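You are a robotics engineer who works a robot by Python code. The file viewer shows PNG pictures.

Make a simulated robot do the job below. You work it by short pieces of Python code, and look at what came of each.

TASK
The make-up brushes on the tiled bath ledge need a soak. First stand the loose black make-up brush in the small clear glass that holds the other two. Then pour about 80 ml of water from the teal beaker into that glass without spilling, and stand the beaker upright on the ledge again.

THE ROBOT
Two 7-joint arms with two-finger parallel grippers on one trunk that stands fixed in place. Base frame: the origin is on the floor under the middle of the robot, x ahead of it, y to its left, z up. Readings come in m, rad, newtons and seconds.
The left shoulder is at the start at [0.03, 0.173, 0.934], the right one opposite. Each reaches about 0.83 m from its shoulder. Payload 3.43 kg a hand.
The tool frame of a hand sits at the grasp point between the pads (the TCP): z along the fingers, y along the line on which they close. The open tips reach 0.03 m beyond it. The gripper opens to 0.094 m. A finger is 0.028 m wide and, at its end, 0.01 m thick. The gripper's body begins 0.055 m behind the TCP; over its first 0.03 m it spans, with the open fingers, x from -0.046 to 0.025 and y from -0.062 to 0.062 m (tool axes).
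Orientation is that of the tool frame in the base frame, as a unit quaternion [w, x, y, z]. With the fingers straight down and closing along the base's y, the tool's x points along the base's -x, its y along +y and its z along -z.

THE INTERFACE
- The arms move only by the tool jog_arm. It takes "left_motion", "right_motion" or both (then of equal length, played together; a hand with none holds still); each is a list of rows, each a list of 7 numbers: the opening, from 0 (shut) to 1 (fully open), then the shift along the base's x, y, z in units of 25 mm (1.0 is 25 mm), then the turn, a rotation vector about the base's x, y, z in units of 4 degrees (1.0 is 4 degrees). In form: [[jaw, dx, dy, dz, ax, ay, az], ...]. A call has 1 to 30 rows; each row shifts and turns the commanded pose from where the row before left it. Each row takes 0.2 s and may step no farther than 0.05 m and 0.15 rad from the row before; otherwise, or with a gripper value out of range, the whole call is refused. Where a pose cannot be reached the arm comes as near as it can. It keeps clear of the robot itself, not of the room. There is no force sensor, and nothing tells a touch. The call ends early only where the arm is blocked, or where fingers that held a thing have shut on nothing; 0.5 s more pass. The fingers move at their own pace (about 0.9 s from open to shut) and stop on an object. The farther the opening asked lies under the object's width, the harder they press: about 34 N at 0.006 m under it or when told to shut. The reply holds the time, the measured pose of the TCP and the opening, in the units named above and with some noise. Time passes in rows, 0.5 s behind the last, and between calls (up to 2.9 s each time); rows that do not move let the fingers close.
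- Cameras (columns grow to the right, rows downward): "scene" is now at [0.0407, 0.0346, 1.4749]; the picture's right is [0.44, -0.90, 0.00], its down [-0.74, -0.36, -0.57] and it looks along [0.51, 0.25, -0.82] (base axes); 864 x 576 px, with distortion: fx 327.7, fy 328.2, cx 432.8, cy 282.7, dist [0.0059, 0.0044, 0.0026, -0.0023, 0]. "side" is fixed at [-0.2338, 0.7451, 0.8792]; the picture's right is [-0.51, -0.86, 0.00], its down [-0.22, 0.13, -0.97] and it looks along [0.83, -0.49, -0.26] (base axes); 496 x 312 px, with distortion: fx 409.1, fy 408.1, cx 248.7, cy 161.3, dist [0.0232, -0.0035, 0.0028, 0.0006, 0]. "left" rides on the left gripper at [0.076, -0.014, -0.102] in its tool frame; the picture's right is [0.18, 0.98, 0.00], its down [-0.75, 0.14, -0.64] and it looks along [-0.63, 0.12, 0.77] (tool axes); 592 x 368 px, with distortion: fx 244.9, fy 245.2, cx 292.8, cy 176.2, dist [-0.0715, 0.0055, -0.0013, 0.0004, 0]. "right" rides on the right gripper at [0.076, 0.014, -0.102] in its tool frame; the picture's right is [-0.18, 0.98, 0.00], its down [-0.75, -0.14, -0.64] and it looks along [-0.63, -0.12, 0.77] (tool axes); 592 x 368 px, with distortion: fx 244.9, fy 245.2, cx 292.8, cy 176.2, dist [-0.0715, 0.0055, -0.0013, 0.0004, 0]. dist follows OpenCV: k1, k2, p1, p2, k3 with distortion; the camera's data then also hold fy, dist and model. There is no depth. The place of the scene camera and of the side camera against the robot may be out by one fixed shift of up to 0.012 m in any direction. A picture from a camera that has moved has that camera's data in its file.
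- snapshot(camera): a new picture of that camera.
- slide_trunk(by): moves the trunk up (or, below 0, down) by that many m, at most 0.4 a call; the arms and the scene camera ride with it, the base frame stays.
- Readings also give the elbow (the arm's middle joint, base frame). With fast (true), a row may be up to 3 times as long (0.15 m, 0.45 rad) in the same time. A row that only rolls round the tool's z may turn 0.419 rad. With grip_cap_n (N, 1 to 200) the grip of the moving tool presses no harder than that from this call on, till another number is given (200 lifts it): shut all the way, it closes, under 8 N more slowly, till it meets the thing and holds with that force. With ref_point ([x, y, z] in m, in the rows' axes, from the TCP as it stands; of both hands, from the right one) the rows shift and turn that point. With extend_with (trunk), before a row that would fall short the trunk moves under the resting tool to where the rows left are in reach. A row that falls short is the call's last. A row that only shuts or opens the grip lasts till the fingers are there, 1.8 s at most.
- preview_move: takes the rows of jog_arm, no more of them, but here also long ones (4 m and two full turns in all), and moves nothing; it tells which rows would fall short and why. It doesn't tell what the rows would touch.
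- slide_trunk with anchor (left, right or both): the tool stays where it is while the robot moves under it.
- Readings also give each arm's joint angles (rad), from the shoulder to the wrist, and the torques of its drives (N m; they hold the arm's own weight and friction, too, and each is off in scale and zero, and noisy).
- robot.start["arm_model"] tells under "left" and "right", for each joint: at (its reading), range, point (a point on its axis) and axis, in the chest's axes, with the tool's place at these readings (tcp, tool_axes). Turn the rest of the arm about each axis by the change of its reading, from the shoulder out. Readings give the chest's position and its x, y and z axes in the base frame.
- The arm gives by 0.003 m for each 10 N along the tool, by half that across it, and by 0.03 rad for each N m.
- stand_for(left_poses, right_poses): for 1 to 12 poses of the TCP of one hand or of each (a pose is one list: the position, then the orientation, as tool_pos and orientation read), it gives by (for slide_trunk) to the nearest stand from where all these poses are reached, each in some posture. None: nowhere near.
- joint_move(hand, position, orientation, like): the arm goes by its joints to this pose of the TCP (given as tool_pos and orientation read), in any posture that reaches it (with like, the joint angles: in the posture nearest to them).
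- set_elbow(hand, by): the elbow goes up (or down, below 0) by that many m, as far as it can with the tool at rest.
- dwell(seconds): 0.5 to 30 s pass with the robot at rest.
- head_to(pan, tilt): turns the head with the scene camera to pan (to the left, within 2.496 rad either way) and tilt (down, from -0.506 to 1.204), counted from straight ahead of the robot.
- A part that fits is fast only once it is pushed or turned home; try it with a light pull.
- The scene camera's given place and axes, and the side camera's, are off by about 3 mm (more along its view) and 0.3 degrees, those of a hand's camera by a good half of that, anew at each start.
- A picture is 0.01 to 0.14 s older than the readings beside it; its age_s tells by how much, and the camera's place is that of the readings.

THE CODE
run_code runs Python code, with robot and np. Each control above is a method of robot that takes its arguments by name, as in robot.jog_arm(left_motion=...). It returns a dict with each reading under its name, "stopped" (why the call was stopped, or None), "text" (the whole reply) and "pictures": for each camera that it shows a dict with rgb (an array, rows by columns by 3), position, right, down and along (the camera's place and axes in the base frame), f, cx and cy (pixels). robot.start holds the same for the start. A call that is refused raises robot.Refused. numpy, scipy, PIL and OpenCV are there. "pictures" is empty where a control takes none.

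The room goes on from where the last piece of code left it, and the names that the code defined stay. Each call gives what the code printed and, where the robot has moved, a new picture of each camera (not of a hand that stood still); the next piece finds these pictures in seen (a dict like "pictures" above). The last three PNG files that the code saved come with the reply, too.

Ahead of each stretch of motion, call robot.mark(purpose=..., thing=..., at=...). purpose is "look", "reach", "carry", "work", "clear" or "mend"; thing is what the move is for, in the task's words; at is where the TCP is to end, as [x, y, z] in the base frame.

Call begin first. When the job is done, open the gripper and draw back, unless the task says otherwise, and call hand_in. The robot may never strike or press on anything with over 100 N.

Request:
begin()

```text
The code runs in /workdir/runs/start0.
time: 0.0
left_tool_pos: [0.3897, 0.4592, 0.8802]
left_orientation: [0.0, -0.001, 1.0, 0.0]
left_opening: 0.0938
left_joint angles: [0.459, 0.29, -0.108, 1.597, -0.298, 1.086, -0.443]
left_joint torques: [-4.76, -15.59, 2.46, -7.44, -0.01, -0.16, 0.13]
left_elbow: [0.1398, 0.3326, 1.1949]
right_tool_pos: [0.4291, 0.0184, 0.8896]
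right_orientation: [0.001, 0.0, 1.0, 0.0]
right_opening: 0.0943
right_joint angles: [-0.625, 0.6, -0.127, 1.662, -0.264, 1.073, 0.661]
right_joint torques: [-3.67, -13.22, 1.67, -5.98, 0.27, -0.04, 0.01]
right_elbow: [0.2025, -0.1427, 1.2053]
trunk travel left (down, up): [-0.051, 0.359]
chest position: [-0.001, 0.0003, 0.9344]
chest axes: [[1.0, -0.0002, 0.0], [0.0002, 1.0, 0.0], [0.0, 0.0, 1.0]]
head pan, tilt: [0.456, 0.965]
at 0 s; pictures: scene, right, left, side
```

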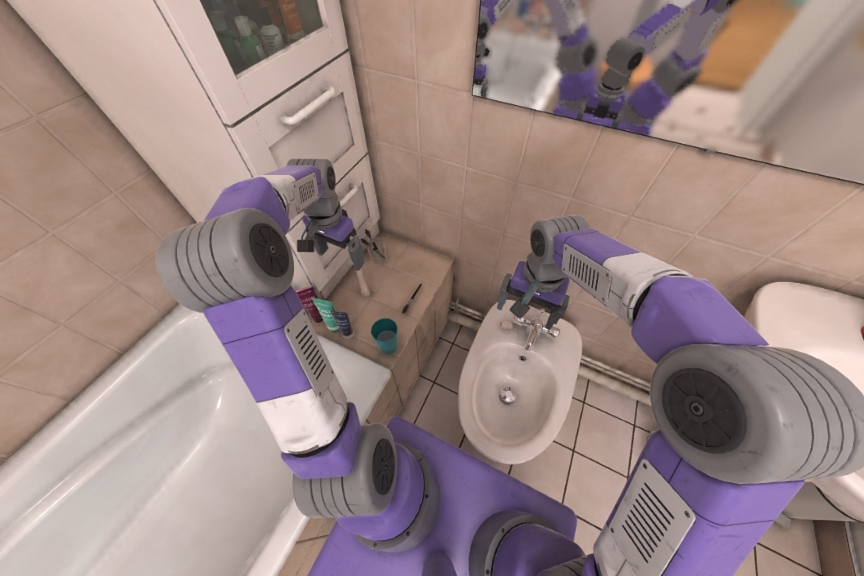

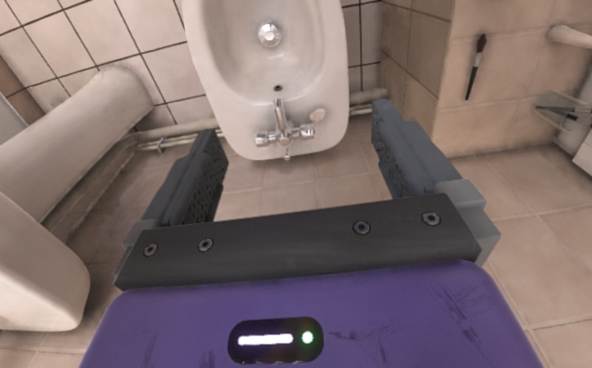

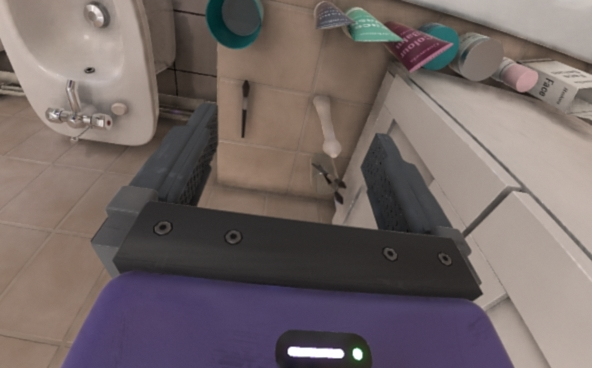

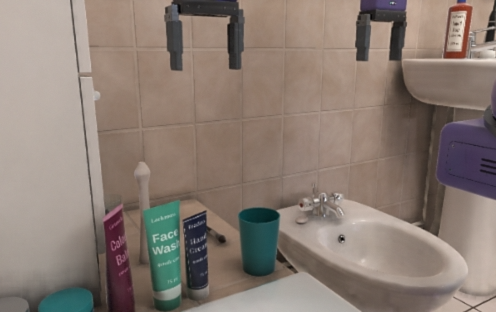

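```python
import cv2, pickle
from PIL import Image
S=robot.start
print(S.keys())
P=S['pictures']
for k,v in P.items():
    print(k,{a:(b if a!='rgb' else b.shape) for a,b in v.items()})
print(S['arm_model'])
def crop(p,x0,y0,x1,y1,s,name):
    im=Image.fromarray(np.array(p['rgb']).astype(np.uint8)).crop((x0,y0,x1,y1)).resize(((x1-x0)*s,(y1-y0)*s),Image.BICUBIC); im.save(name)
crop(P['scene'],290,200,470,380,6,'a.png')
crop(P['left'],190,0,420,220,5,'b.png')
crop(P['right'],432,0,592,170,6,'c.png')
```

```text
dict_keys(['stopped', 'text', 'time', 'left_tool_pos', 'left_orientation', 'left_opening', 'left_joint angles', 'left_joint torques', 'left_elbow', 'right_tool_pos', 'right_orientation', 'right_opening', 'right_joint angles', 'right_joint torques', 'right_elbow', 'trunk travel left (down, up)', 'chest position', 'chest axes', 'head pan, tilt', 'pictures', 'arm_model'])
scene {'position': array([0.0407, 0.0346, 1.4749]), 'right': array([ 0.4395, -0.8983,  0.    ]), 'down': array([-0.7385, -0.3613, -0.5693]), 'along': array([ 0.5114,  0.2502, -0.8221]), 'f': 327.7, 'cx': 432.8, 'cy': 282.7, 'fy': 328.2, 'dist': array([ 0.0059,  0.0044,  0.0026, -0.0023,  0.    ]), 'model': 'radial', 'age_s': 0.021, 'rgb': (576, 864, 3)}
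right {'position': array([0.3529, 0.0317, 0.9931]), 'right': array([1.868e-01, 9.824e-01, 9.000e-04]), 'down': array([ 0.7527, -0.1437,  0.6425]), 'along': array([ 0.6313, -0.1194, -0.7663]), 'f': 244.9, 'cx': 292.8, 'cy': 176.2, 'fy': 245.2, 'dist': array([-0.0715,  0.0055, -0.0013,  0.0004,  0.    ]), 'model': 'radial', 'age_s': 0.021, 'rgb': (368, 592, 3)}
left {'position': array([0.3113, 0.4473, 0.9836]), 'right': array([-1.829e-01,  9.831e-01, -7.000e-04]), 'down': array([0.7535, 0.1407, 0.6422]), 'along': array([ 0.6314,  0.117 , -0.7665]), 'f': 244.9, 'cx': 292.8, 'cy': 176.2, 'fy': 245.2, 'dist': array([-0.0715,  0.0055, -0.0013,  0.0004,  0.    ]), 'model': 'radial', 'age_s': 0.042, 'rgb': (368, 592, 3)}
side {'position': array([-0.2338,  0.7451,  0.8792]), 'right': array([-0.5095, -0.8604,  0.    ]), 'down': array([-0.2229,  0.132 , -0.9659]), 'along': array([ 0.8311, -0.4921, -0.2591]), 'f': 409.1, 'cx': 248.7, 'cy': 161.3, 'fy': 408.1, 'dist': array([ 0.0232, -0.0035,  0.0028,  0.0006,  0.    ]), 'model': 'radial', 'age_s': 0.021, 'rgb': (312, 496, 3)}
{'left': {'at': [0.45989, 0.2899, -0.10821, 1.59645, -0.29932, 1.0849, -0.44331], 'range': [[-2.25147, 2.25147], [-1.46608, 2.05949], [-2.56563, 2.56563], [0.03491, 2.56563], [-2.86234, 2.86234], [-2.00713, 2.00713], [-3.00197, 3.00197]], 'point': [[0.03, 0.1192, -0.1485], [0.03, 0.1734, 0.0], [0.0548, 0.2168, 0.0829], [0.1412, 0.3317, 0.2604], [0.2271, 0.384, 0.2459], [0.3888, 0.4607, 0.1514], [0.3888, 0.4607, 0.0814]], 'axis': [[0.0, 0.3429, 0.9394], [-0.4438, 0.8418, -0.3073], [-0.2562, -0.4478, -0.8567], [-0.534, 0.8043, -0.2607], [-0.7989, -0.379, 0.4671], [-0.4287, 0.9035, 0.0], [0.0001, 0.0, 1.0]], 'slides': [False, False, False, False, False, False, False], 'tcp': [0.3888, 0.4607, -0.0536], 'tool_axes':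 [[-1.0, 0.0003, 0.0001], [0.0003, 1.0, 0.0], [-0.0001, 0.0, -1.0]]}, 'right': {'at': [-0.62448, 0.60074, -0.12811, 1.66155, -0.26354, 1.07338, 0.66113], 'range': [[-2.25147, 2.25147], [-1.46608, 2.05949], [-2.56563, 2.56563], [0.03491, 2.56563], [-2.86234, 2.86234], [-2.00713, 2.00713], [-3.00197, 3.00197]], 'point': [[0.03, -0.1192, -0.1485], [0.03, -0.1734, 0.0], [0.0744, -0.1708, 0.0859], [0.2041, -0.1452, 0.2722], [0.2887, -0.0911, 0.2569], [0.4291, 0.0181, 0.1604], [0.4291, 0.0181, 0.0904]], 'axis': [[0.0, 0.3429, -0.9394], [-0.5847, 0.7621, 0.2782], [0.4586, 0.0276, 0.8882], [-0.4944, 0.8385, 0.2292], [0.6938, 0.5395, -0.477], [-0.6138, 0.7895, 0.0002], [0.0, 0.0002, -1.0]], 'slides': [False, False, False, False, False, False, False], 'tcp': [0.4291, 0.0181, -0.0446], 'tool_axes': [[-1.0, 0.0003, 0.0], [0.0003, 1.0, 0.0002], [0.0, 0.0002, -1.0]]}}
at 0 s; pictures: a.png, b.png, c.png
```

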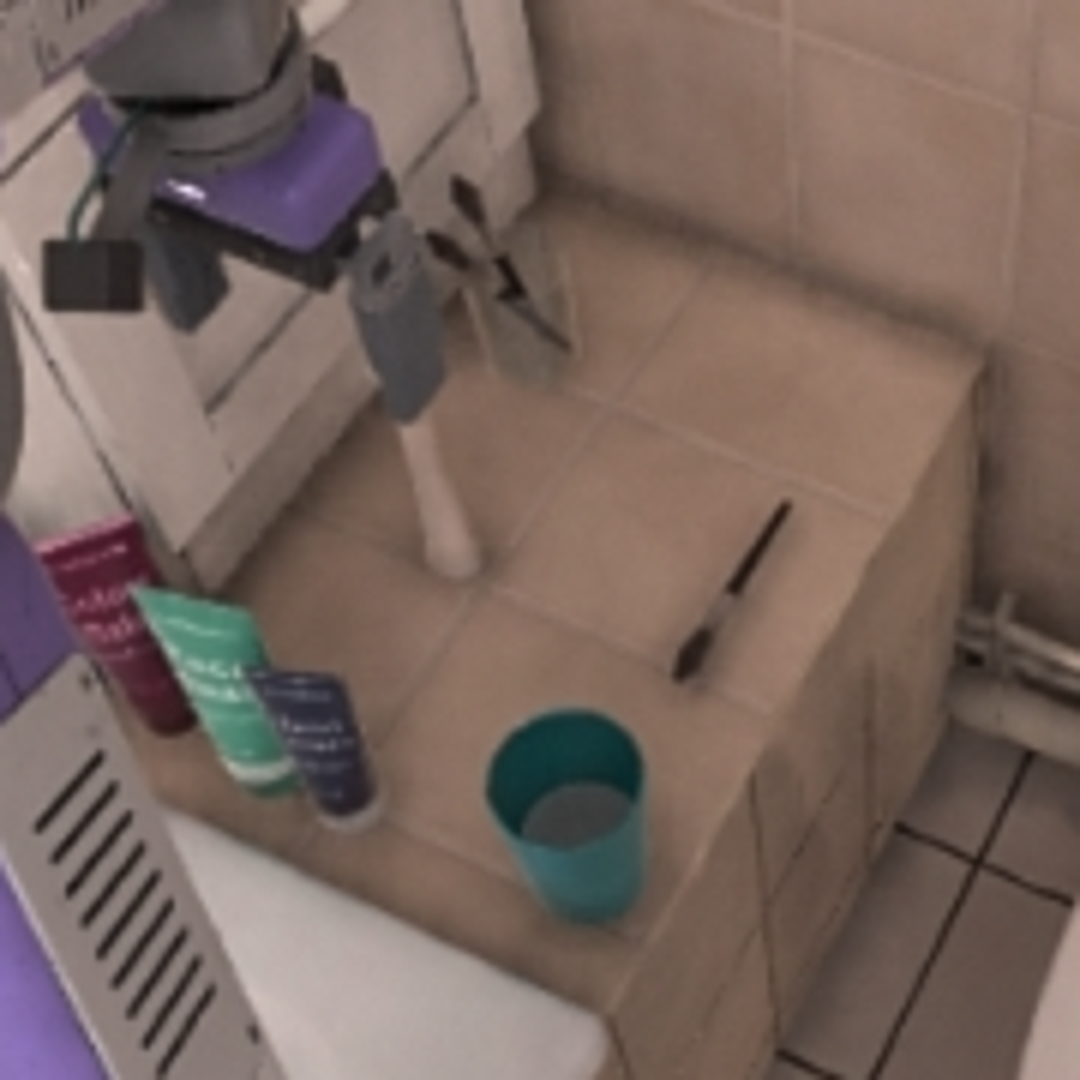

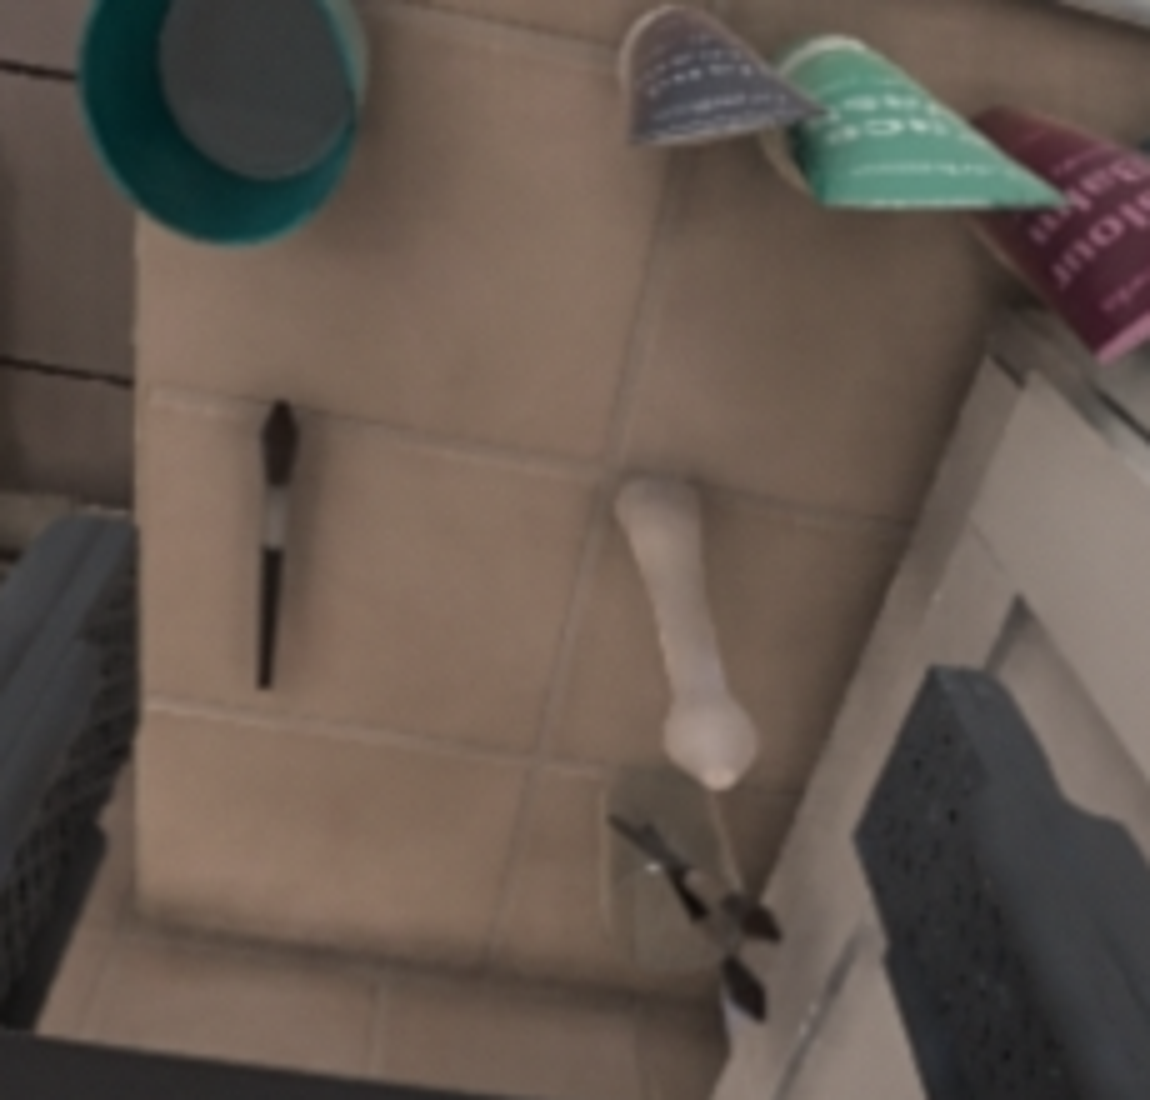

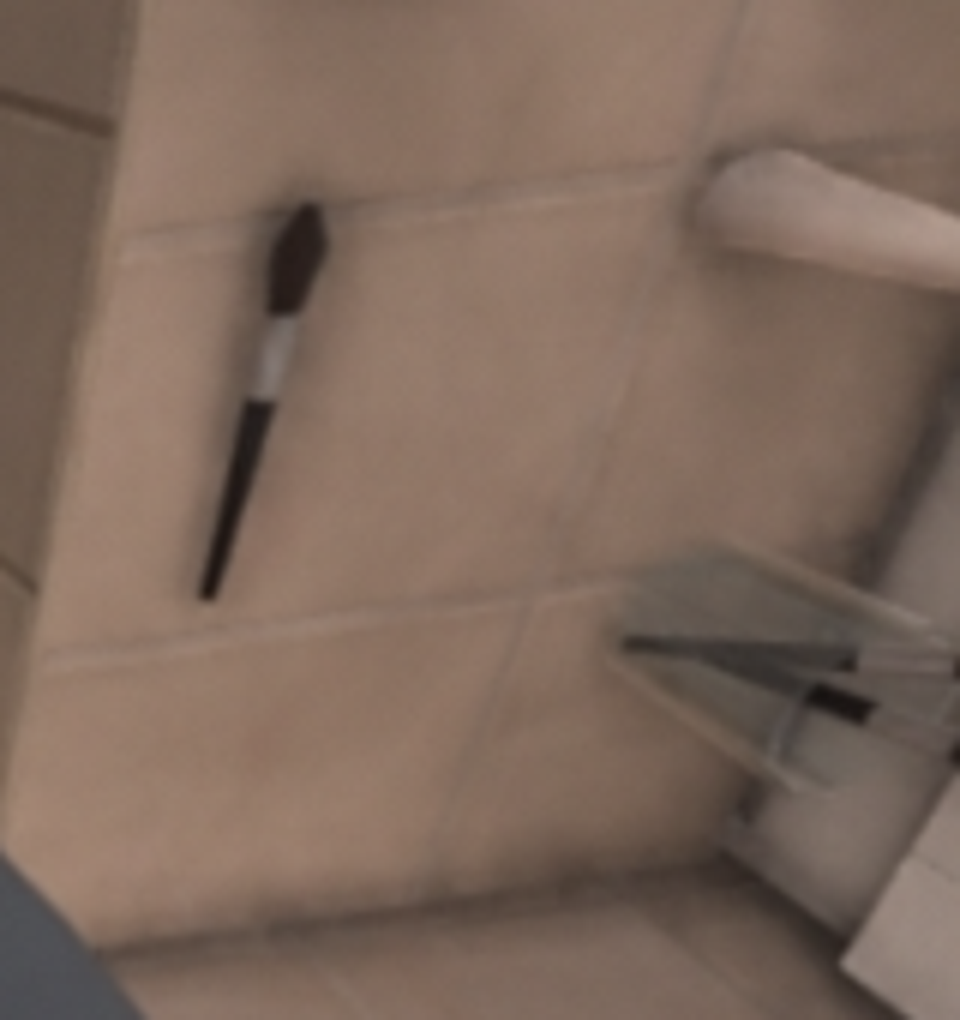

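```python
from scipy.spatial.transform import Rotation as Rot
from scipy.optimize import least_squares
np.set_printoptions(precision=4,suppress=True,linewidth=160)
def KD(p): return np.array([[p['f'],0,p['cx']],[0,p['fy'],p['cy']],[0,0,1.]]),np.array(p['dist'],float)
def RC(p):
    R=np.array([p['right'],p['down'],p['along']],float); u,s,vt=np.linalg.svd(R); return u@vt
def ray(p,uv):
    K,D=KD(p); x=cv2.undistortPoints(np.array([[uv]],float),K,D)[0,0]
    d=RC(p).T@np.array([x[0],x[1],1]); return np.array(p['position'],float),d/np.linalg.norm(d)
def proj(p,X):
    K,D=KD(p); X=np.atleast_2d(np.array(X,float)); Y=(X-p['position'])@RC(p).T
    return cv2.projectPoints(Y,np.zeros(3),np.zeros(3),K,D)[0][:,0]
def tri(obs):
    A=np.zeros((3,3));b=np.zeros(3);rs=[ray(p,uv) for p,uv in obs]
    for o,d in rs:
        M=np.eye(3)-np.outer(d,d);A+=M;b+=M@o
    X=np.linalg.solve(A,b)
    return X,np.array([np.linalg.norm(np.cross(X-o,d)) for o,d in rs])
def onz(p,uv,z):
    o,d=ray(p,uv); return o+d*(z-o[2])/d[2]
def un(x0,y0,s): return lambda u,v:(x0+(u+.5)/s-.5,y0+(v+.5)/s-.5)
a=un(290,200,6);b=un(190,0,5);c=un(432,0,6)
sc,le,ri,si=P['scene'],P['left'],P['right'],P['side']
pts={'handle end':[(sc,a(787,502)),(le,b(264,688)),(ri,c(206,601))],
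'tip':[(sc,a(679,680)),(le,b(283,402)),(ri,c(311,205))],
'ferr-handle':[(sc,a(733,593)),(le,b(273,548)),(ri,c(260,401))],
'cross1':[(sc,a(478,587)),(le,b(607,474)),(ri,c(697,172))],
'cross2':[(sc,a(609,405)),(le,b(537,762)),(ri,c(542,592))],
'corner':[(sc,a(985,350)),(le,b(133,915)),(ri,c(0,960))],
'inglass end':[(sc,a(570,349)),(le,b(613,820)),(ri,c(622,642))],
'b1 tip':[(sc,a(457,177)),(le,b(762,1018))],
'b2 tip':[(sc,a(428,235)),(le,b(779,938))],
}
for k,o in pts.items():
    print(k,*tri(o)); 
    if len(o)==3: print('    hands only',*tri(o[1:]))
print('pale top',*tri([(le,b(720,778)),(si,(142,162))]))
def avgsnap(cam,n=8):
    ps=[robot.snapshot(camera=cam)['pictures'][cam] for i in range(n)]
    p=dict(ps[-1]); p['rgb']=np.mean([q['rgb'] for q in ps],0)
    for k in ['position','right','down','along']: p[k]=np.mean([q[k] for q in ps],0)
    return p
r=robot.snapshot(camera='side');print(r['text'])
crop(P['side'],80,140,320,312,5,'a.png')
```

```text
handle end [0.6384 0.3816 0.4695] [0.0056 0.0023 0.0034]
    hands only [0.6357 0.3829 0.4691] [0.0005 0.0005]
tip [0.4966 0.3806 0.4758] [0.0063 0.0036 0.0029]
    hands only [0.4945 0.3833 0.4748] [0.0002 0.0002]
ferr-handle [0.5625 0.3807 0.4734] [0.007  0.003  0.0043]
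    hands only [0.5598 0.3831 0.4725] [0.001 0.001]
cross1 [0.5029 0.5199 0.4721] [0.0041 0.0026 0.0016]
    hands only [0.5018 0.5222 0.4704] [0. 0.]
cross2 [0.6555 0.5196 0.4702] [0.0057 0.0024 0.0036]
    hands only [0.6533 0.5214 0.4695] [0.0009 0.0009]
corner [0.7917 0.3191 0.481 ] [0.0083 0.0036 0.0053]
    hands only [0.785  0.321  0.4835] [0.0004 0.0004]
inglass end [0.6853 0.5665 0.4681] [0.0057 0.0021 0.004 ]
    hands only [0.683  0.5681 0.4674] [0.0013 0.0013]
b1 tip [0.7082 0.6411 0.5769] [0.0005 0.0005]
b2 tip [0.6662 0.6374 0.5664] [0.0007 0.0007]
pale top [0.5061 0.5428 0.6813] [0.0037 0.0037]
taken
at 0 s; pictures: a.png
```

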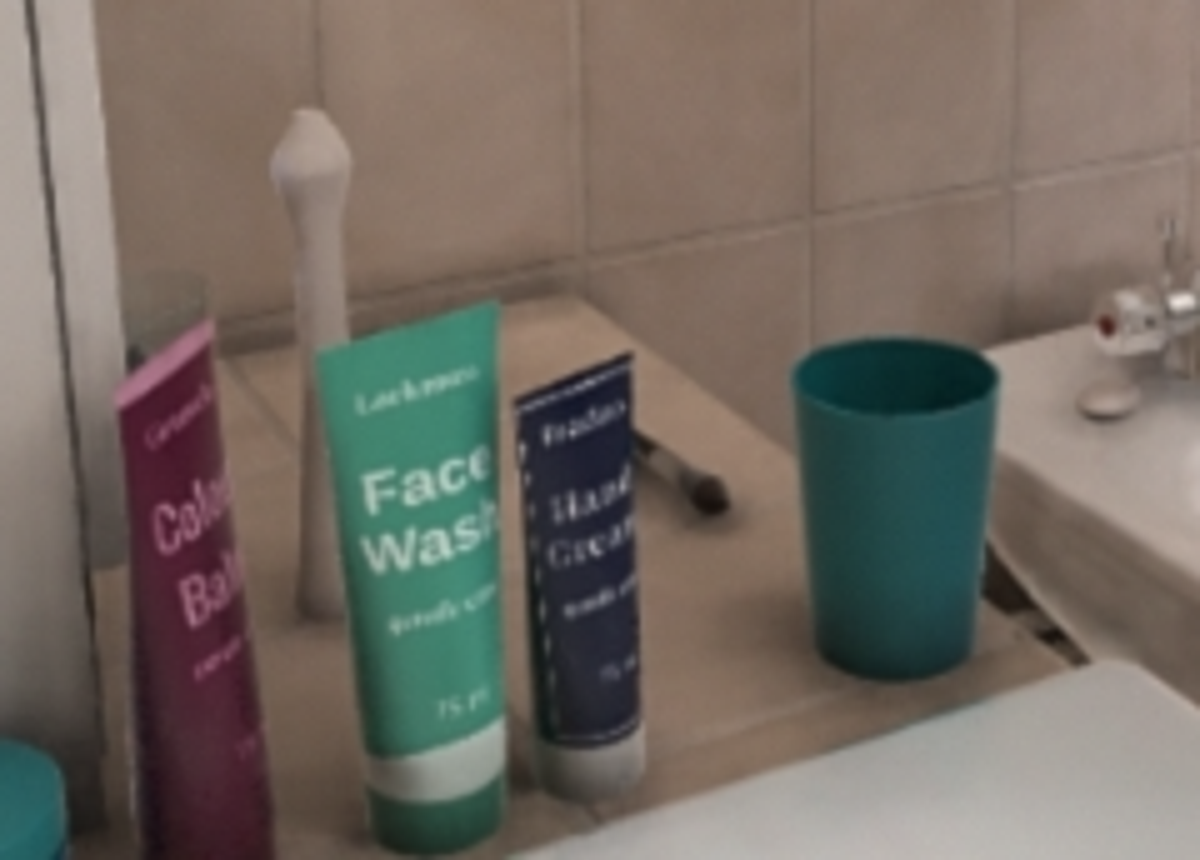

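```python
A0={k:avgsnap(k,12) for k in ['scene','left','right','side']}
for k in A0: print(k,A0[k]['position'],P[k]['position'],A0[k]['along'])
def cropx(p,x0,y0,x1,y1,s,name,curves=(),gain=True,pts=()):
    im=np.array(p['rgb'],np.float32)[y0:y1,x0:x1]
    if gain:
        lo,hi=np.percentile(im,0.5),np.percentile(im,99.8); im=(im-lo)/(hi-lo)*255
    im=np.clip(cv2.resize(im,None,fx=s,fy=s,interpolation=cv2.INTER_CUBIC),0,255).astype(np.uint8).copy()
    cols=[(255,0,0),(0,255,0),(0,80,255),(255,255,0),(255,0,255),(0,255,255)]
    for i,C in enumerate(curves):
        uv=(proj(p,C)-[x0,y0]+.5)*s-.5
        for q in uv:
            if np.all(np.abs(q)<5000): cv2.circle(im,(int(round(q[0])),int(round(q[1]))),1,cols[i%6],-1)
    Image.fromarray(im).save(name)
cropx(A0['scene'],345,220,405,280,16,'a.png')
cropx(A0['left'],295,140,365,210,14,'b.png')
cropx(A0['right'],522,75,592,145,14,'c.png')
```

```text
scene [0.0407 0.0346 1.4749] [0.0407 0.0346 1.4749] [ 0.5114  0.2502 -0.8221]
left [0.3113 0.4473 0.9836] [0.3113 0.4473 0.9836] [ 0.6314  0.117  -0.7665]
right [0.3529 0.0317 0.9931] [0.3529 0.0317 0.9931] [ 0.6313 -0.1194 -0.7663]
side [-0.2338  0.7451  0.8792] [-0.2338  0.7451  0.8792] [ 0.8311 -0.4921 -0.2591]
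at 0 s; pictures: a.png, b.png, c.png
```

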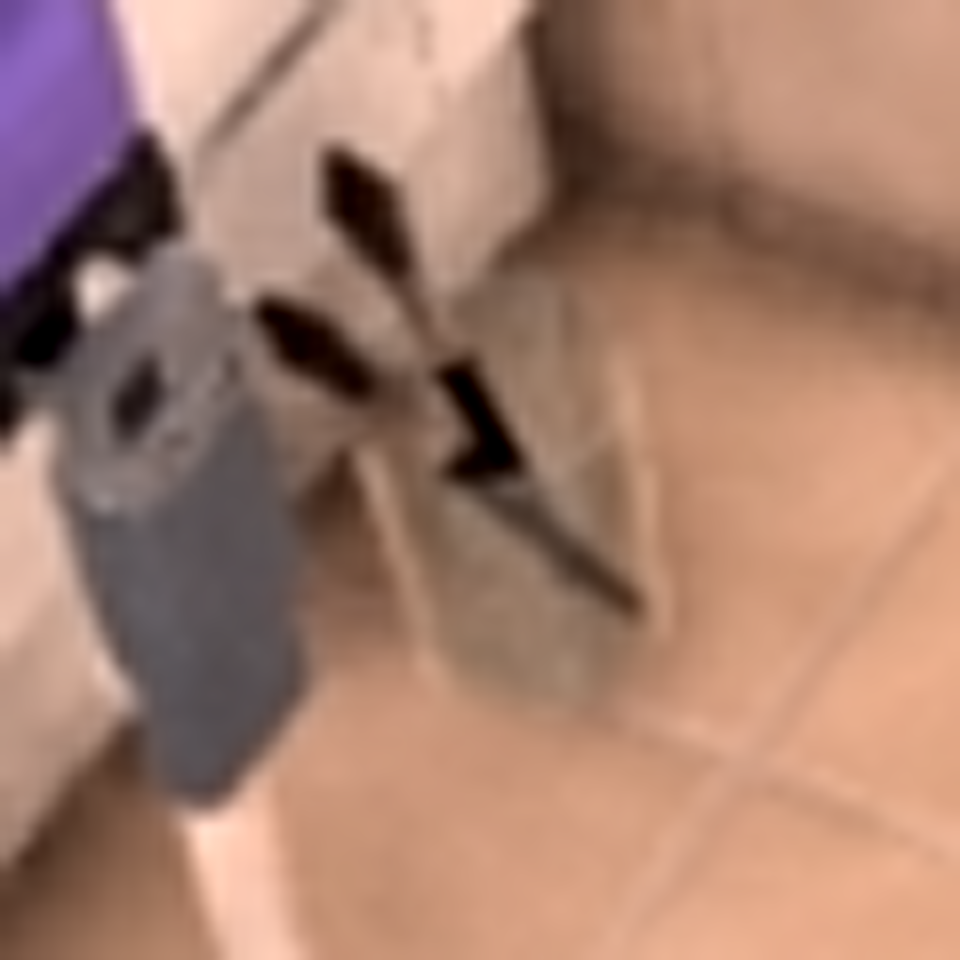

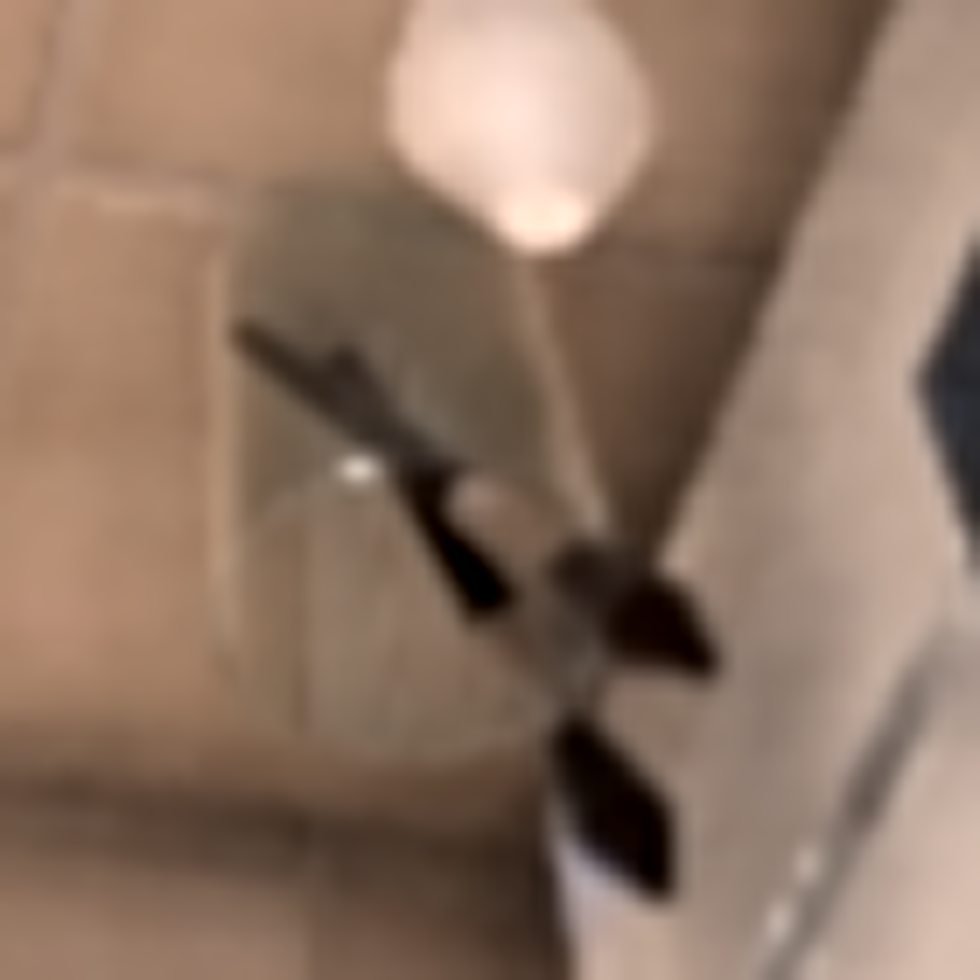

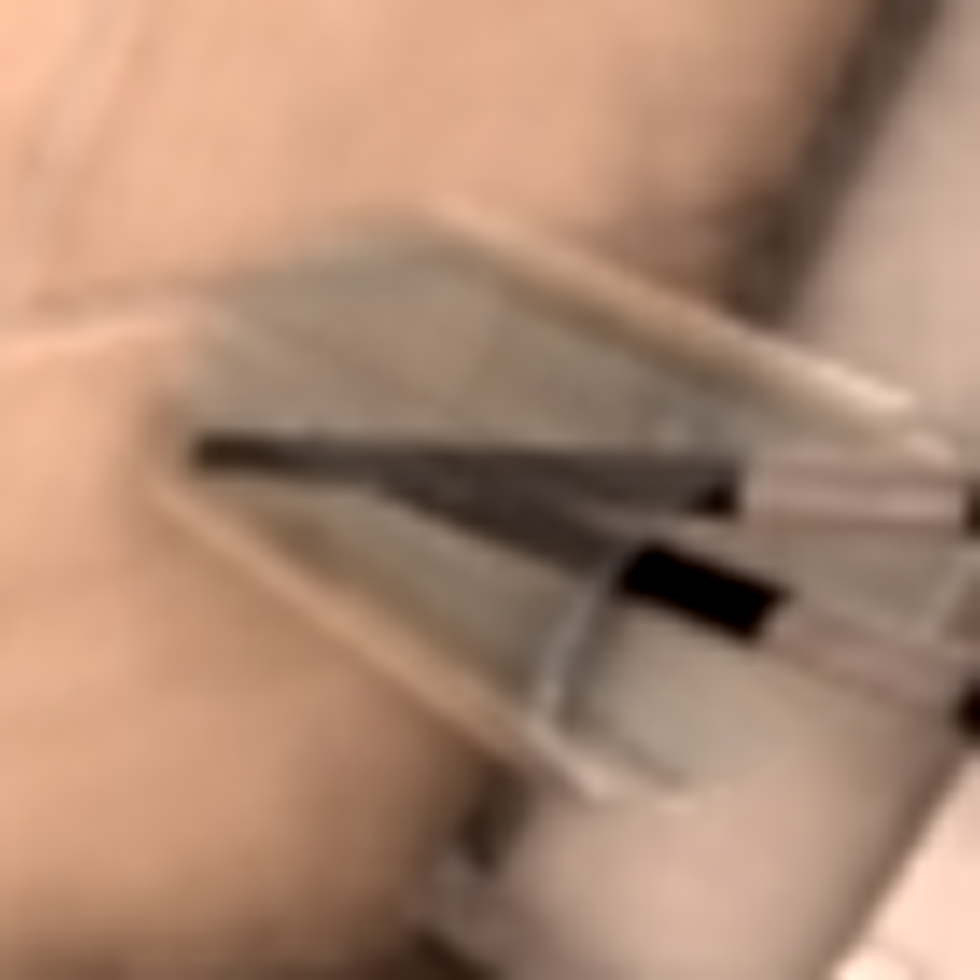

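```python
def adj(p,dx):
    q=dict(p); q['position']=np.array(p['position'])+dx[:3]
    Rm=Rot.from_rotvec(dx[3:6]).as_matrix()
    for k in ['right','down','along']: q[k]=Rm@np.array(p[k])
    return q
keys=['handle end','tip','ferr-handle','cross1','cross2','inglass end']
def res(x):
    cams=[adj(sc,x[:6]),adj(le,x[6:12]),adj(ri,x[12:18])]; r=[]
    for i,k in enumerate(keys):
        X=x[18+3*i:21+3*i]
        for cam,(p,uv) in zip(cams,pts[k]): r+=list((proj(cam,X)[0]-uv)/0.6)
    r+=list(x[:3]/0.007)+list(x[3:6]/0.005)+list(x[6:9]/0.002)+list(x[9:12]/0.003)+list(x[12:15]/0.002)+list(x[15:18]/0.003)
    return np.array(r)
x0=np.r_[np.zeros(18),np.concatenate([tri(pts[k])[0] for k in keys])]
o=least_squares(res,x0);print(o.x[:18].reshape(3,6),o.x[18:].reshape(-1,3),o.cost)
SC=adj(A0['scene'],o.x[:6]);LE=adj(A0['left'],o.x[6:12]);RI=adj(A0['right'],o.x[12:18]);SI=A0['side']
scadj=o.x[:6].copy()
def circ(c,r,n=60):
    t=np.linspace(0,2*np.pi,n,endpoint=False); return np.array(c)+r*np.c_[np.cos(t),np.sin(t),0*t]
a=un(345,220,16);b=un(295,140,14);c=un(522,75,14)
rim=[(SC,[a(520,490),a(590,450),a(470,490),a(540,260),a(490,258)]),(LE,[b(360,468),b(270,510),b(400,765),b(490,750),b(300,735),b(228,620)]),(RI,[c(600,570),c(545,680),c(690,485),c(675,800),c(935,620),c(975,555)])]
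def fitrim(rim,x0):
    def f(x):
        return np.array([np.linalg.norm(onz(p,uv,x[2])[:2]-x[:2])-x[3] for p,l in rim for uv in l])
    o=least_squares(f,x0); return o.x,o.fun
g,fu=fitrim(rim,[.68,.59,.55,.033]);print(g,fu)
cv=[circ(g[:3],g[3]),circ([g[0],g[1],0.467],g[3]*.85)]
cropx(SC,345,220,405,280,16,'a.png',cv)
cropx(LE,295,140,365,210,14,'b.png',cv)
cropx(RI,522,75,592,145,14,'c.png',cv)
```

```text
[[-0.0029  0.0042 -0.0025  0.0018  0.0028 -0.0003]
 [ 0.0002  0.0001 -0.0003 -0.0002  0.0004  0.0004]
 [ 0.0001 -0.0004  0.0005  0.0002 -0.0009  0.0001]] [[0.6362 0.3833 0.469 ]
 [0.4949 0.3832 0.4746]
 [0.5603 0.3831 0.4726]
 [0.502  0.5225 0.47  ]
 [0.6536 0.5216 0.4695]
 [0.6833 0.5684 0.4674]] 2.8533604161953505
[0.6736 0.5929 0.5524 0.0351] [ 0.0014 -0.0001 -0.0005  0.0024  0.0019 -0.0003  0.0015  0.0002 -0.001  -0.0003 -0.0006 -0.0001 -0.002   0.0002 -0.0014 -0.001  -0.0004]
at 0 s; pictures: a.png, b.png, c.png
```

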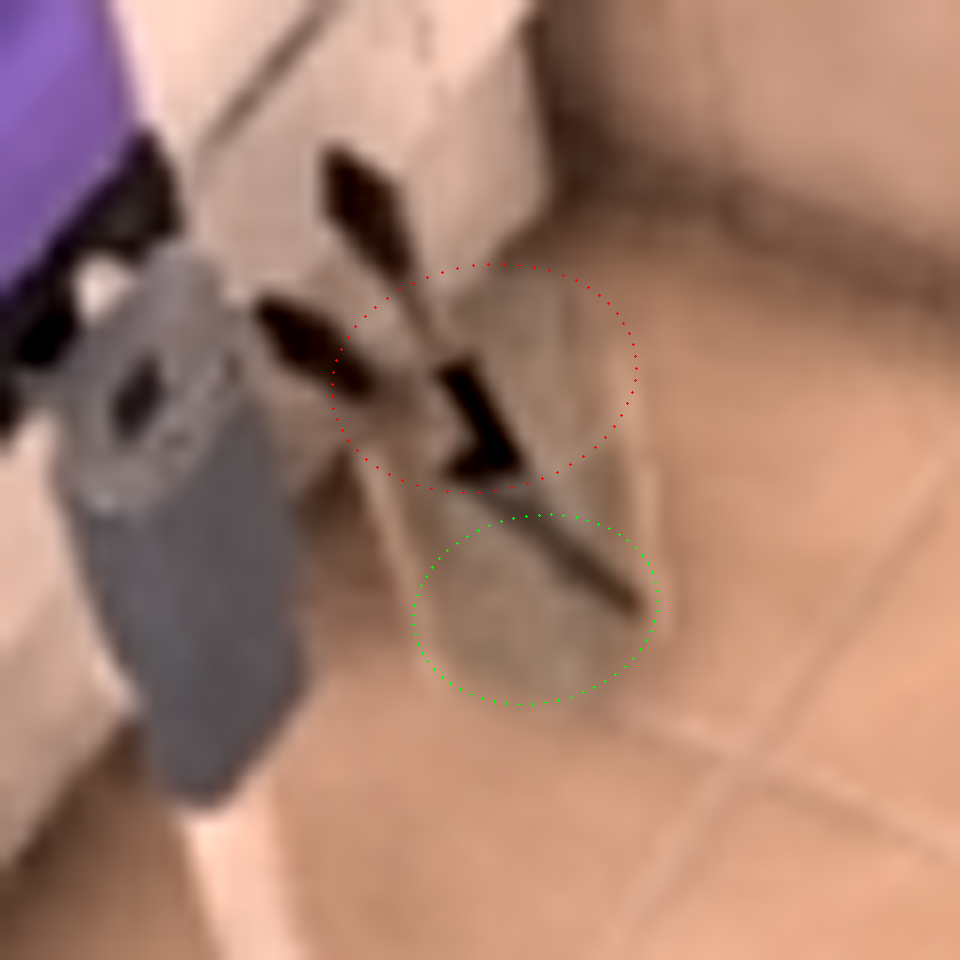

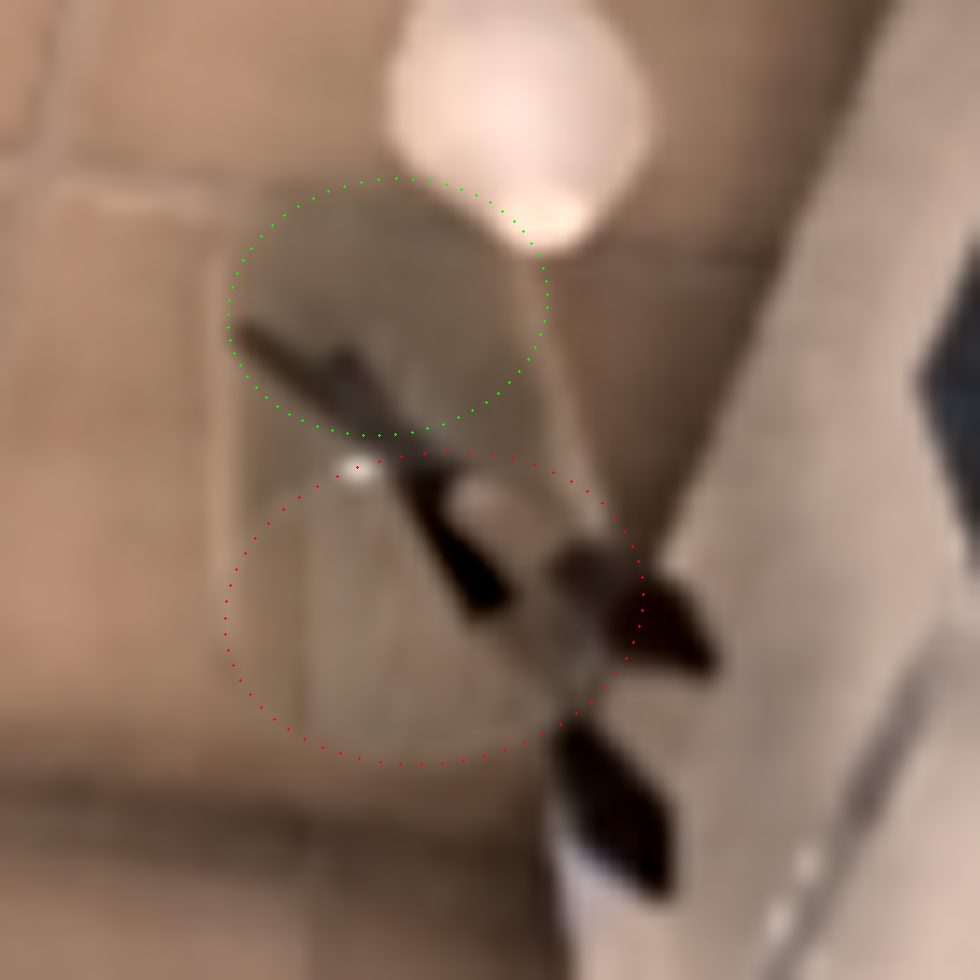

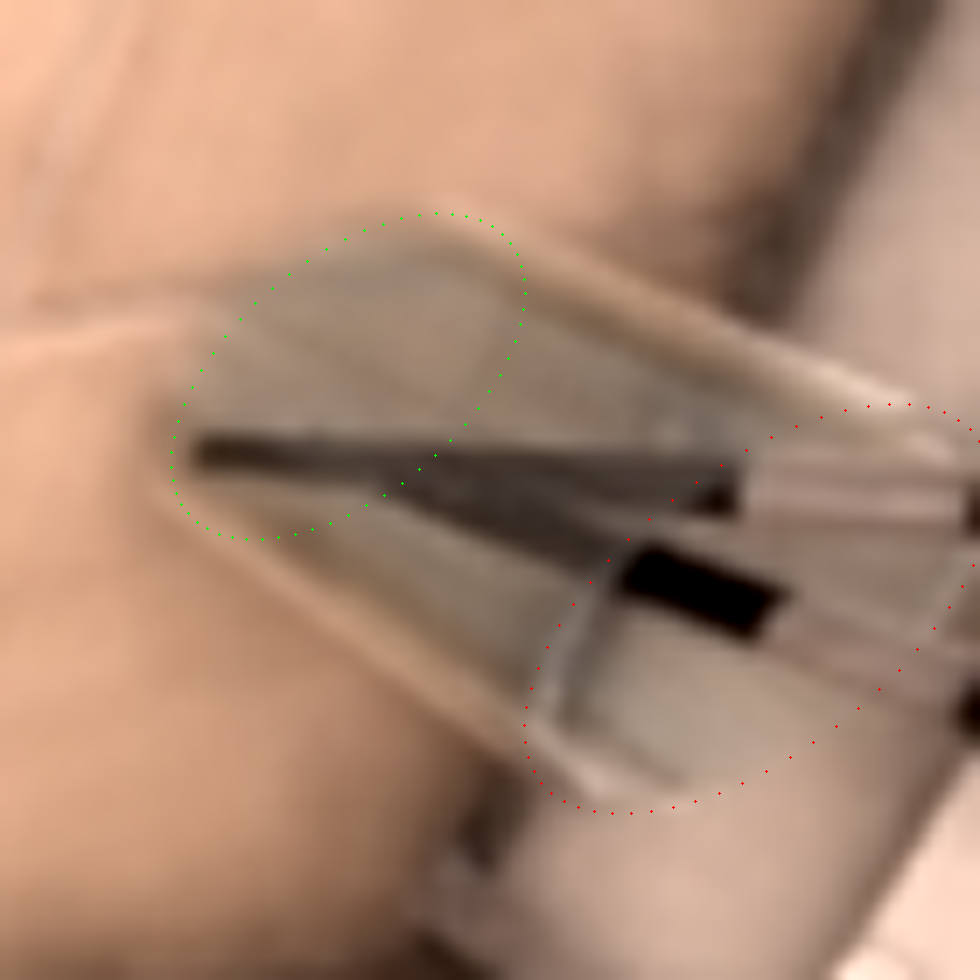

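```python
cropx(SC,360,310,410,360,20,'a.png')
cropx(LE,200,0,275,55,14,'b.png')
cropx(SI,225,200,295,285,12,'c.png')
```

```text
at 0 s; pictures: a.png, b.png, c.png
```

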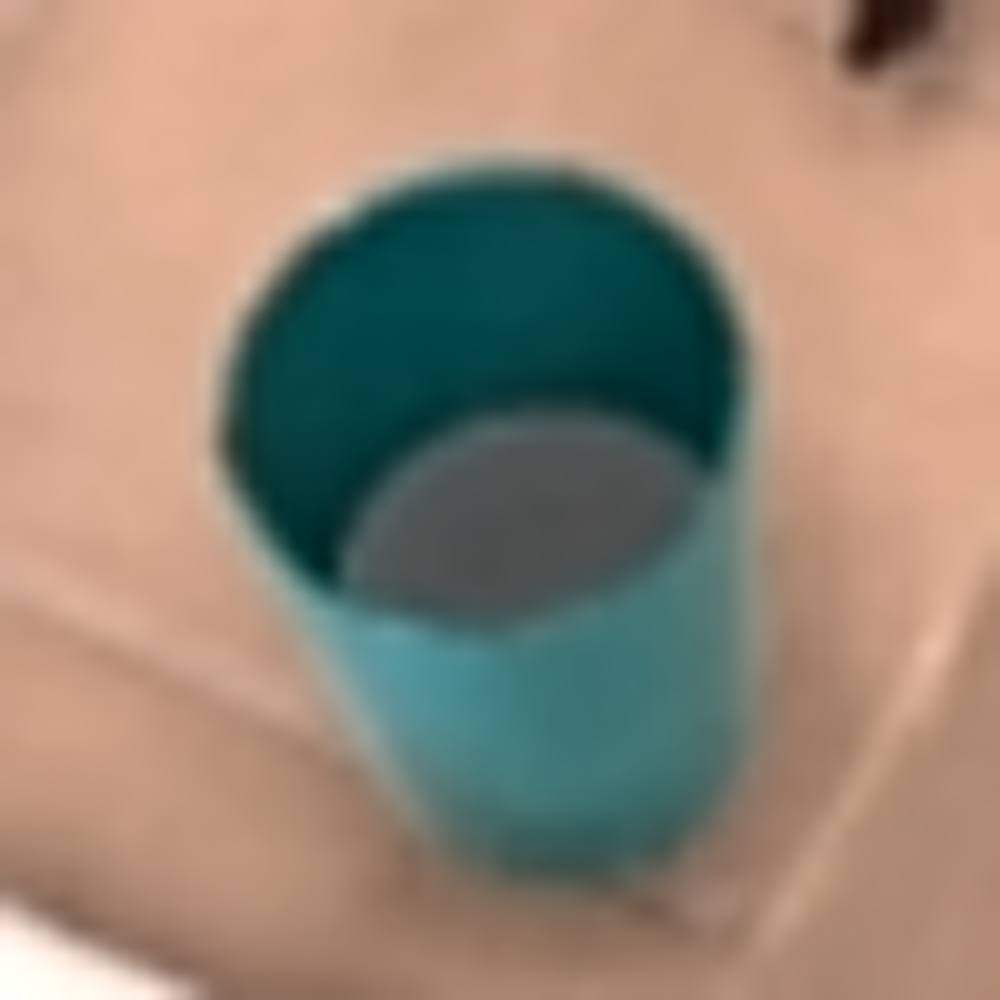

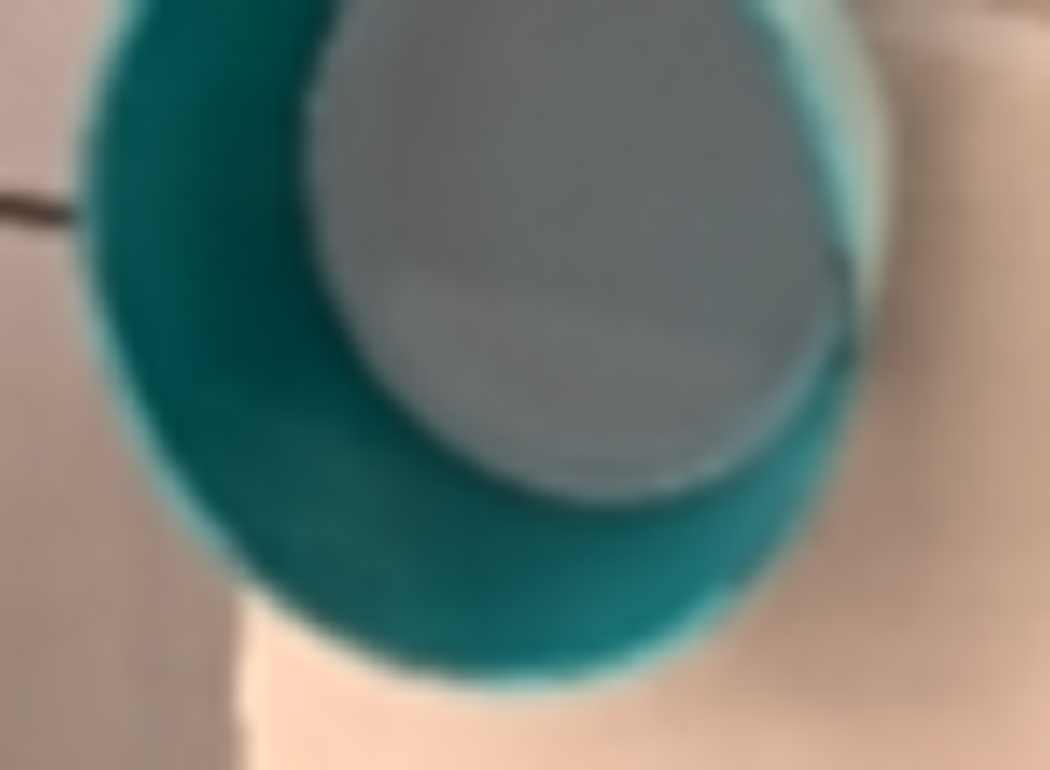

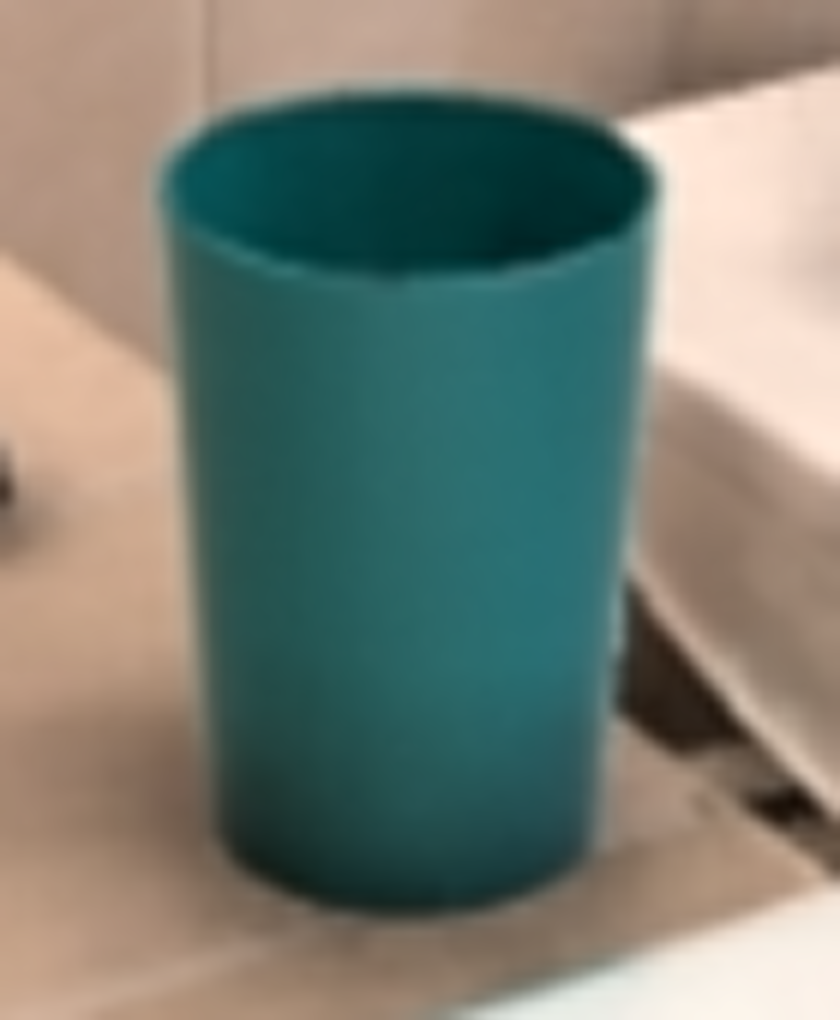

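```python
a=un(360,310,20);b=un(200,0,14);c=un(225,200,12)
rimS=[a(505,160),a(750,365),a(213,440),a(480,640),a(660,215),a(320,240),a(640,565),a(290,580)]
rimL=[b(80,220),b(110,20),b(125,400),b(250,585),b(520,695),b(700,635),b(820,480),b(865,330),b(825,160),b(760,10)]
rimD=[c(160,190),c(661,190),c(400,88),c(400,287),c(250,112),c(570,113),c(250,260),c(570,260)]
baseD=[c(405,915),c(220,835),c(593,838),c(300,895),c(510,897)]
baseS=[a(570,890),a(680,855),a(470,865)]
watS=[a(560,405),a(345,560),a(420,450),a(690,452)]
watL=[b(305,160),b(335,20),b(340,320),b(450,450),b(610,503),b(750,455),b(825,350)]
s5=un(80,140,5); l5=un(190,0,5); s6=un(290,200,6)
tp={'green1':[(0,s6(133,587)),(1,l5(1063,205)),(2,s5(319,351))],'green2':[(0,s6(247,610)),(1,l5(820,206)),(2,s5(498,300))],
'blue1':[(0,s6(248,672)),(1,l5(825,109)),(2,s5(516,400))],'blue2':[(0,s6(340,678)),(1,l5(633,146)),(2,s5(632,352))],
'red2':[(0,s6(131,517)),(1,l5(1107,362)),(2,s5(211,318))],'pale':[(1,l5(719,778)),(2,s5(312,112))],'tip':[(0,s6(679,680)),(1,l5(283,402)),(2,s5(716,501))]}
ZL=0.467
def f(x):
    cx,cy,zt,rt,rb,zw=x[:6]; SD=adj(SI,x[6:12]); r=[]; ZL=x[12]
    d=lambda p,l,z,rr:[(np.linalg.norm(onz(p,uv,z)[:2]-[cx,cy])-rr)/0.001 for uv in l]
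    r+=d(SC,rimS,zt,rt)+d(LE,rimL,zt,rt)+d(SD,rimD,zt,rt)+d(SD,baseD,ZL,rb)+d(SC,baseS,ZL,rb)
    rw=x[13]
    r+=d(SC,watS,zw,rw)+d(LE,watL,zw,rw)
    cams=[SC,LE,SD]
    for k,v in tp.items(): r+=list(tri([(cams[i],uv) for i,uv in v])[1]/0.001)
    r+=list(x[6:9]/0.007)+list(x[9:12]/0.005)
    return np.array(r)
o=least_squares(f,[.38,.36,.57,.038,.03,.52,0,0,0,0,0,0,.467,.032]);print(o.x,o.fun)
SD=adj(SI,o.x[6:12]);sdadj=o.x[6:12].copy();bk=o.x.copy()
cams=[SC,LE,SD]
for k,v in tp.items(): print(k,tri([(cams[i],uv) for i,uv in v]))
for nm,uv in [('cab base near',s6(205,595)),('cab base far',s6(530,205)),('wall',s6(760,265)),('ledge edge',s6(770,720)),('edge2',s6(610,1010)),('pale base',s6(455,560)),('bath',s6(400,905))]:
    print(nm,onz(SC,uv,.467))
for nm,uv in [('cab base near',l5(990,355)),('cab base far',l5(765,890)),('wall',l5(450,965)),('ledge edge',l5(140,400)),('edge2',l5(140,700)),('pale base',l5(657,510))]:
    print(nm,onz(LE,uv,.467))
cropx(SC,200,0,480,300,4,'a.png',gain=False)
cropx(LE,296,0,592,368,3,'b.png',gain=False)
cropx(SD,0,0,260,312,4,'c.png',gain=False)
```

```text
[ 0.3734  0.3705  0.5759  0.0398  0.0319  0.5092 -0.0076  0.0113 -0.0006 -0.0017  0.0048  0.0018  0.4652  0.0324] [ 1.2459  0.2147  1.1441 -0.6695 -0.1944 -0.9086 -2.7222 -0.2757  0.2126  1.1864 -0.5515 -0.1055  0.2937  0.2265  0.0772  1.3104 -0.5068  0.3508 -0.2411
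  0.1303  0.344   1.2123 -1.0858  0.2171  0.062  -0.9671  0.5355 -0.9861  0.1069 -0.4195 -0.2956  0.5042  1.2212 -0.6666  0.1034 -0.6931 -0.0668  0.6087
  0.0815  0.5323  0.0369 -0.321  -0.2321  0.1043 -0.154   0.7424  0.5447  0.6374  0.8299  0.0928  0.8756  2.7855  2.1325  1.4492  0.3658  0.8085  0.4938
  1.7121  1.7613  0.2935  1.0445  1.0445  1.5091  1.2131  2.3355 -1.0907  1.6074 -0.0903 -0.3338  0.9673  0.3603]
green1 (array([0.3467, 0.5956, 0.6405]), array([0.0007, 0.0005, 0.0006]))
green2 (array([0.3592, 0.534 , 0.6423]), array([0.0008, 0.0001, 0.0009]))
blue1 (array([0.3418, 0.5338, 0.612 ]), array([0.0028, 0.0021, 0.0014]))
blue2 (array([0.3585, 0.4867, 0.6141]), array([0.0004, 0.0008, 0.0005]))
red2 (array([0.3789, 0.6207, 0.6455]), array([0.0017, 0.0018, 0.0003]))
pale (array([0.5141, 0.5482, 0.6714]), array([0.001, 0.001]))
tip (array([0.4957, 0.3835, 0.474 ]), array([0.0015, 0.0012, 0.0023]))
cab base near [0.4255 0.6684 0.467 ]
cab base far [0.782  0.6596 0.467 ]
wall [0.8029 0.4908 0.467 ]
ledge edge [0.4984 0.3244 0.467 ]
edge2 [0.3096 0.3207 0.467 ]
pale base [0.5119 0.5472 0.467 ]
bath [0.3106 0.4528 0.467 ]
cab base near [0.4229 0.6659 0.467 ]
cab base far [0.716  0.6627 0.467 ]
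wall [0.8047 0.4998 0.467 ]
ledge edge [0.5064 0.3229 0.467 ]
edge2 [0.6552 0.3226 0.467 ]
pale base [0.5146 0.548  0.467 ]
at 0 s; pictures: a.png, b.png, c.png
```

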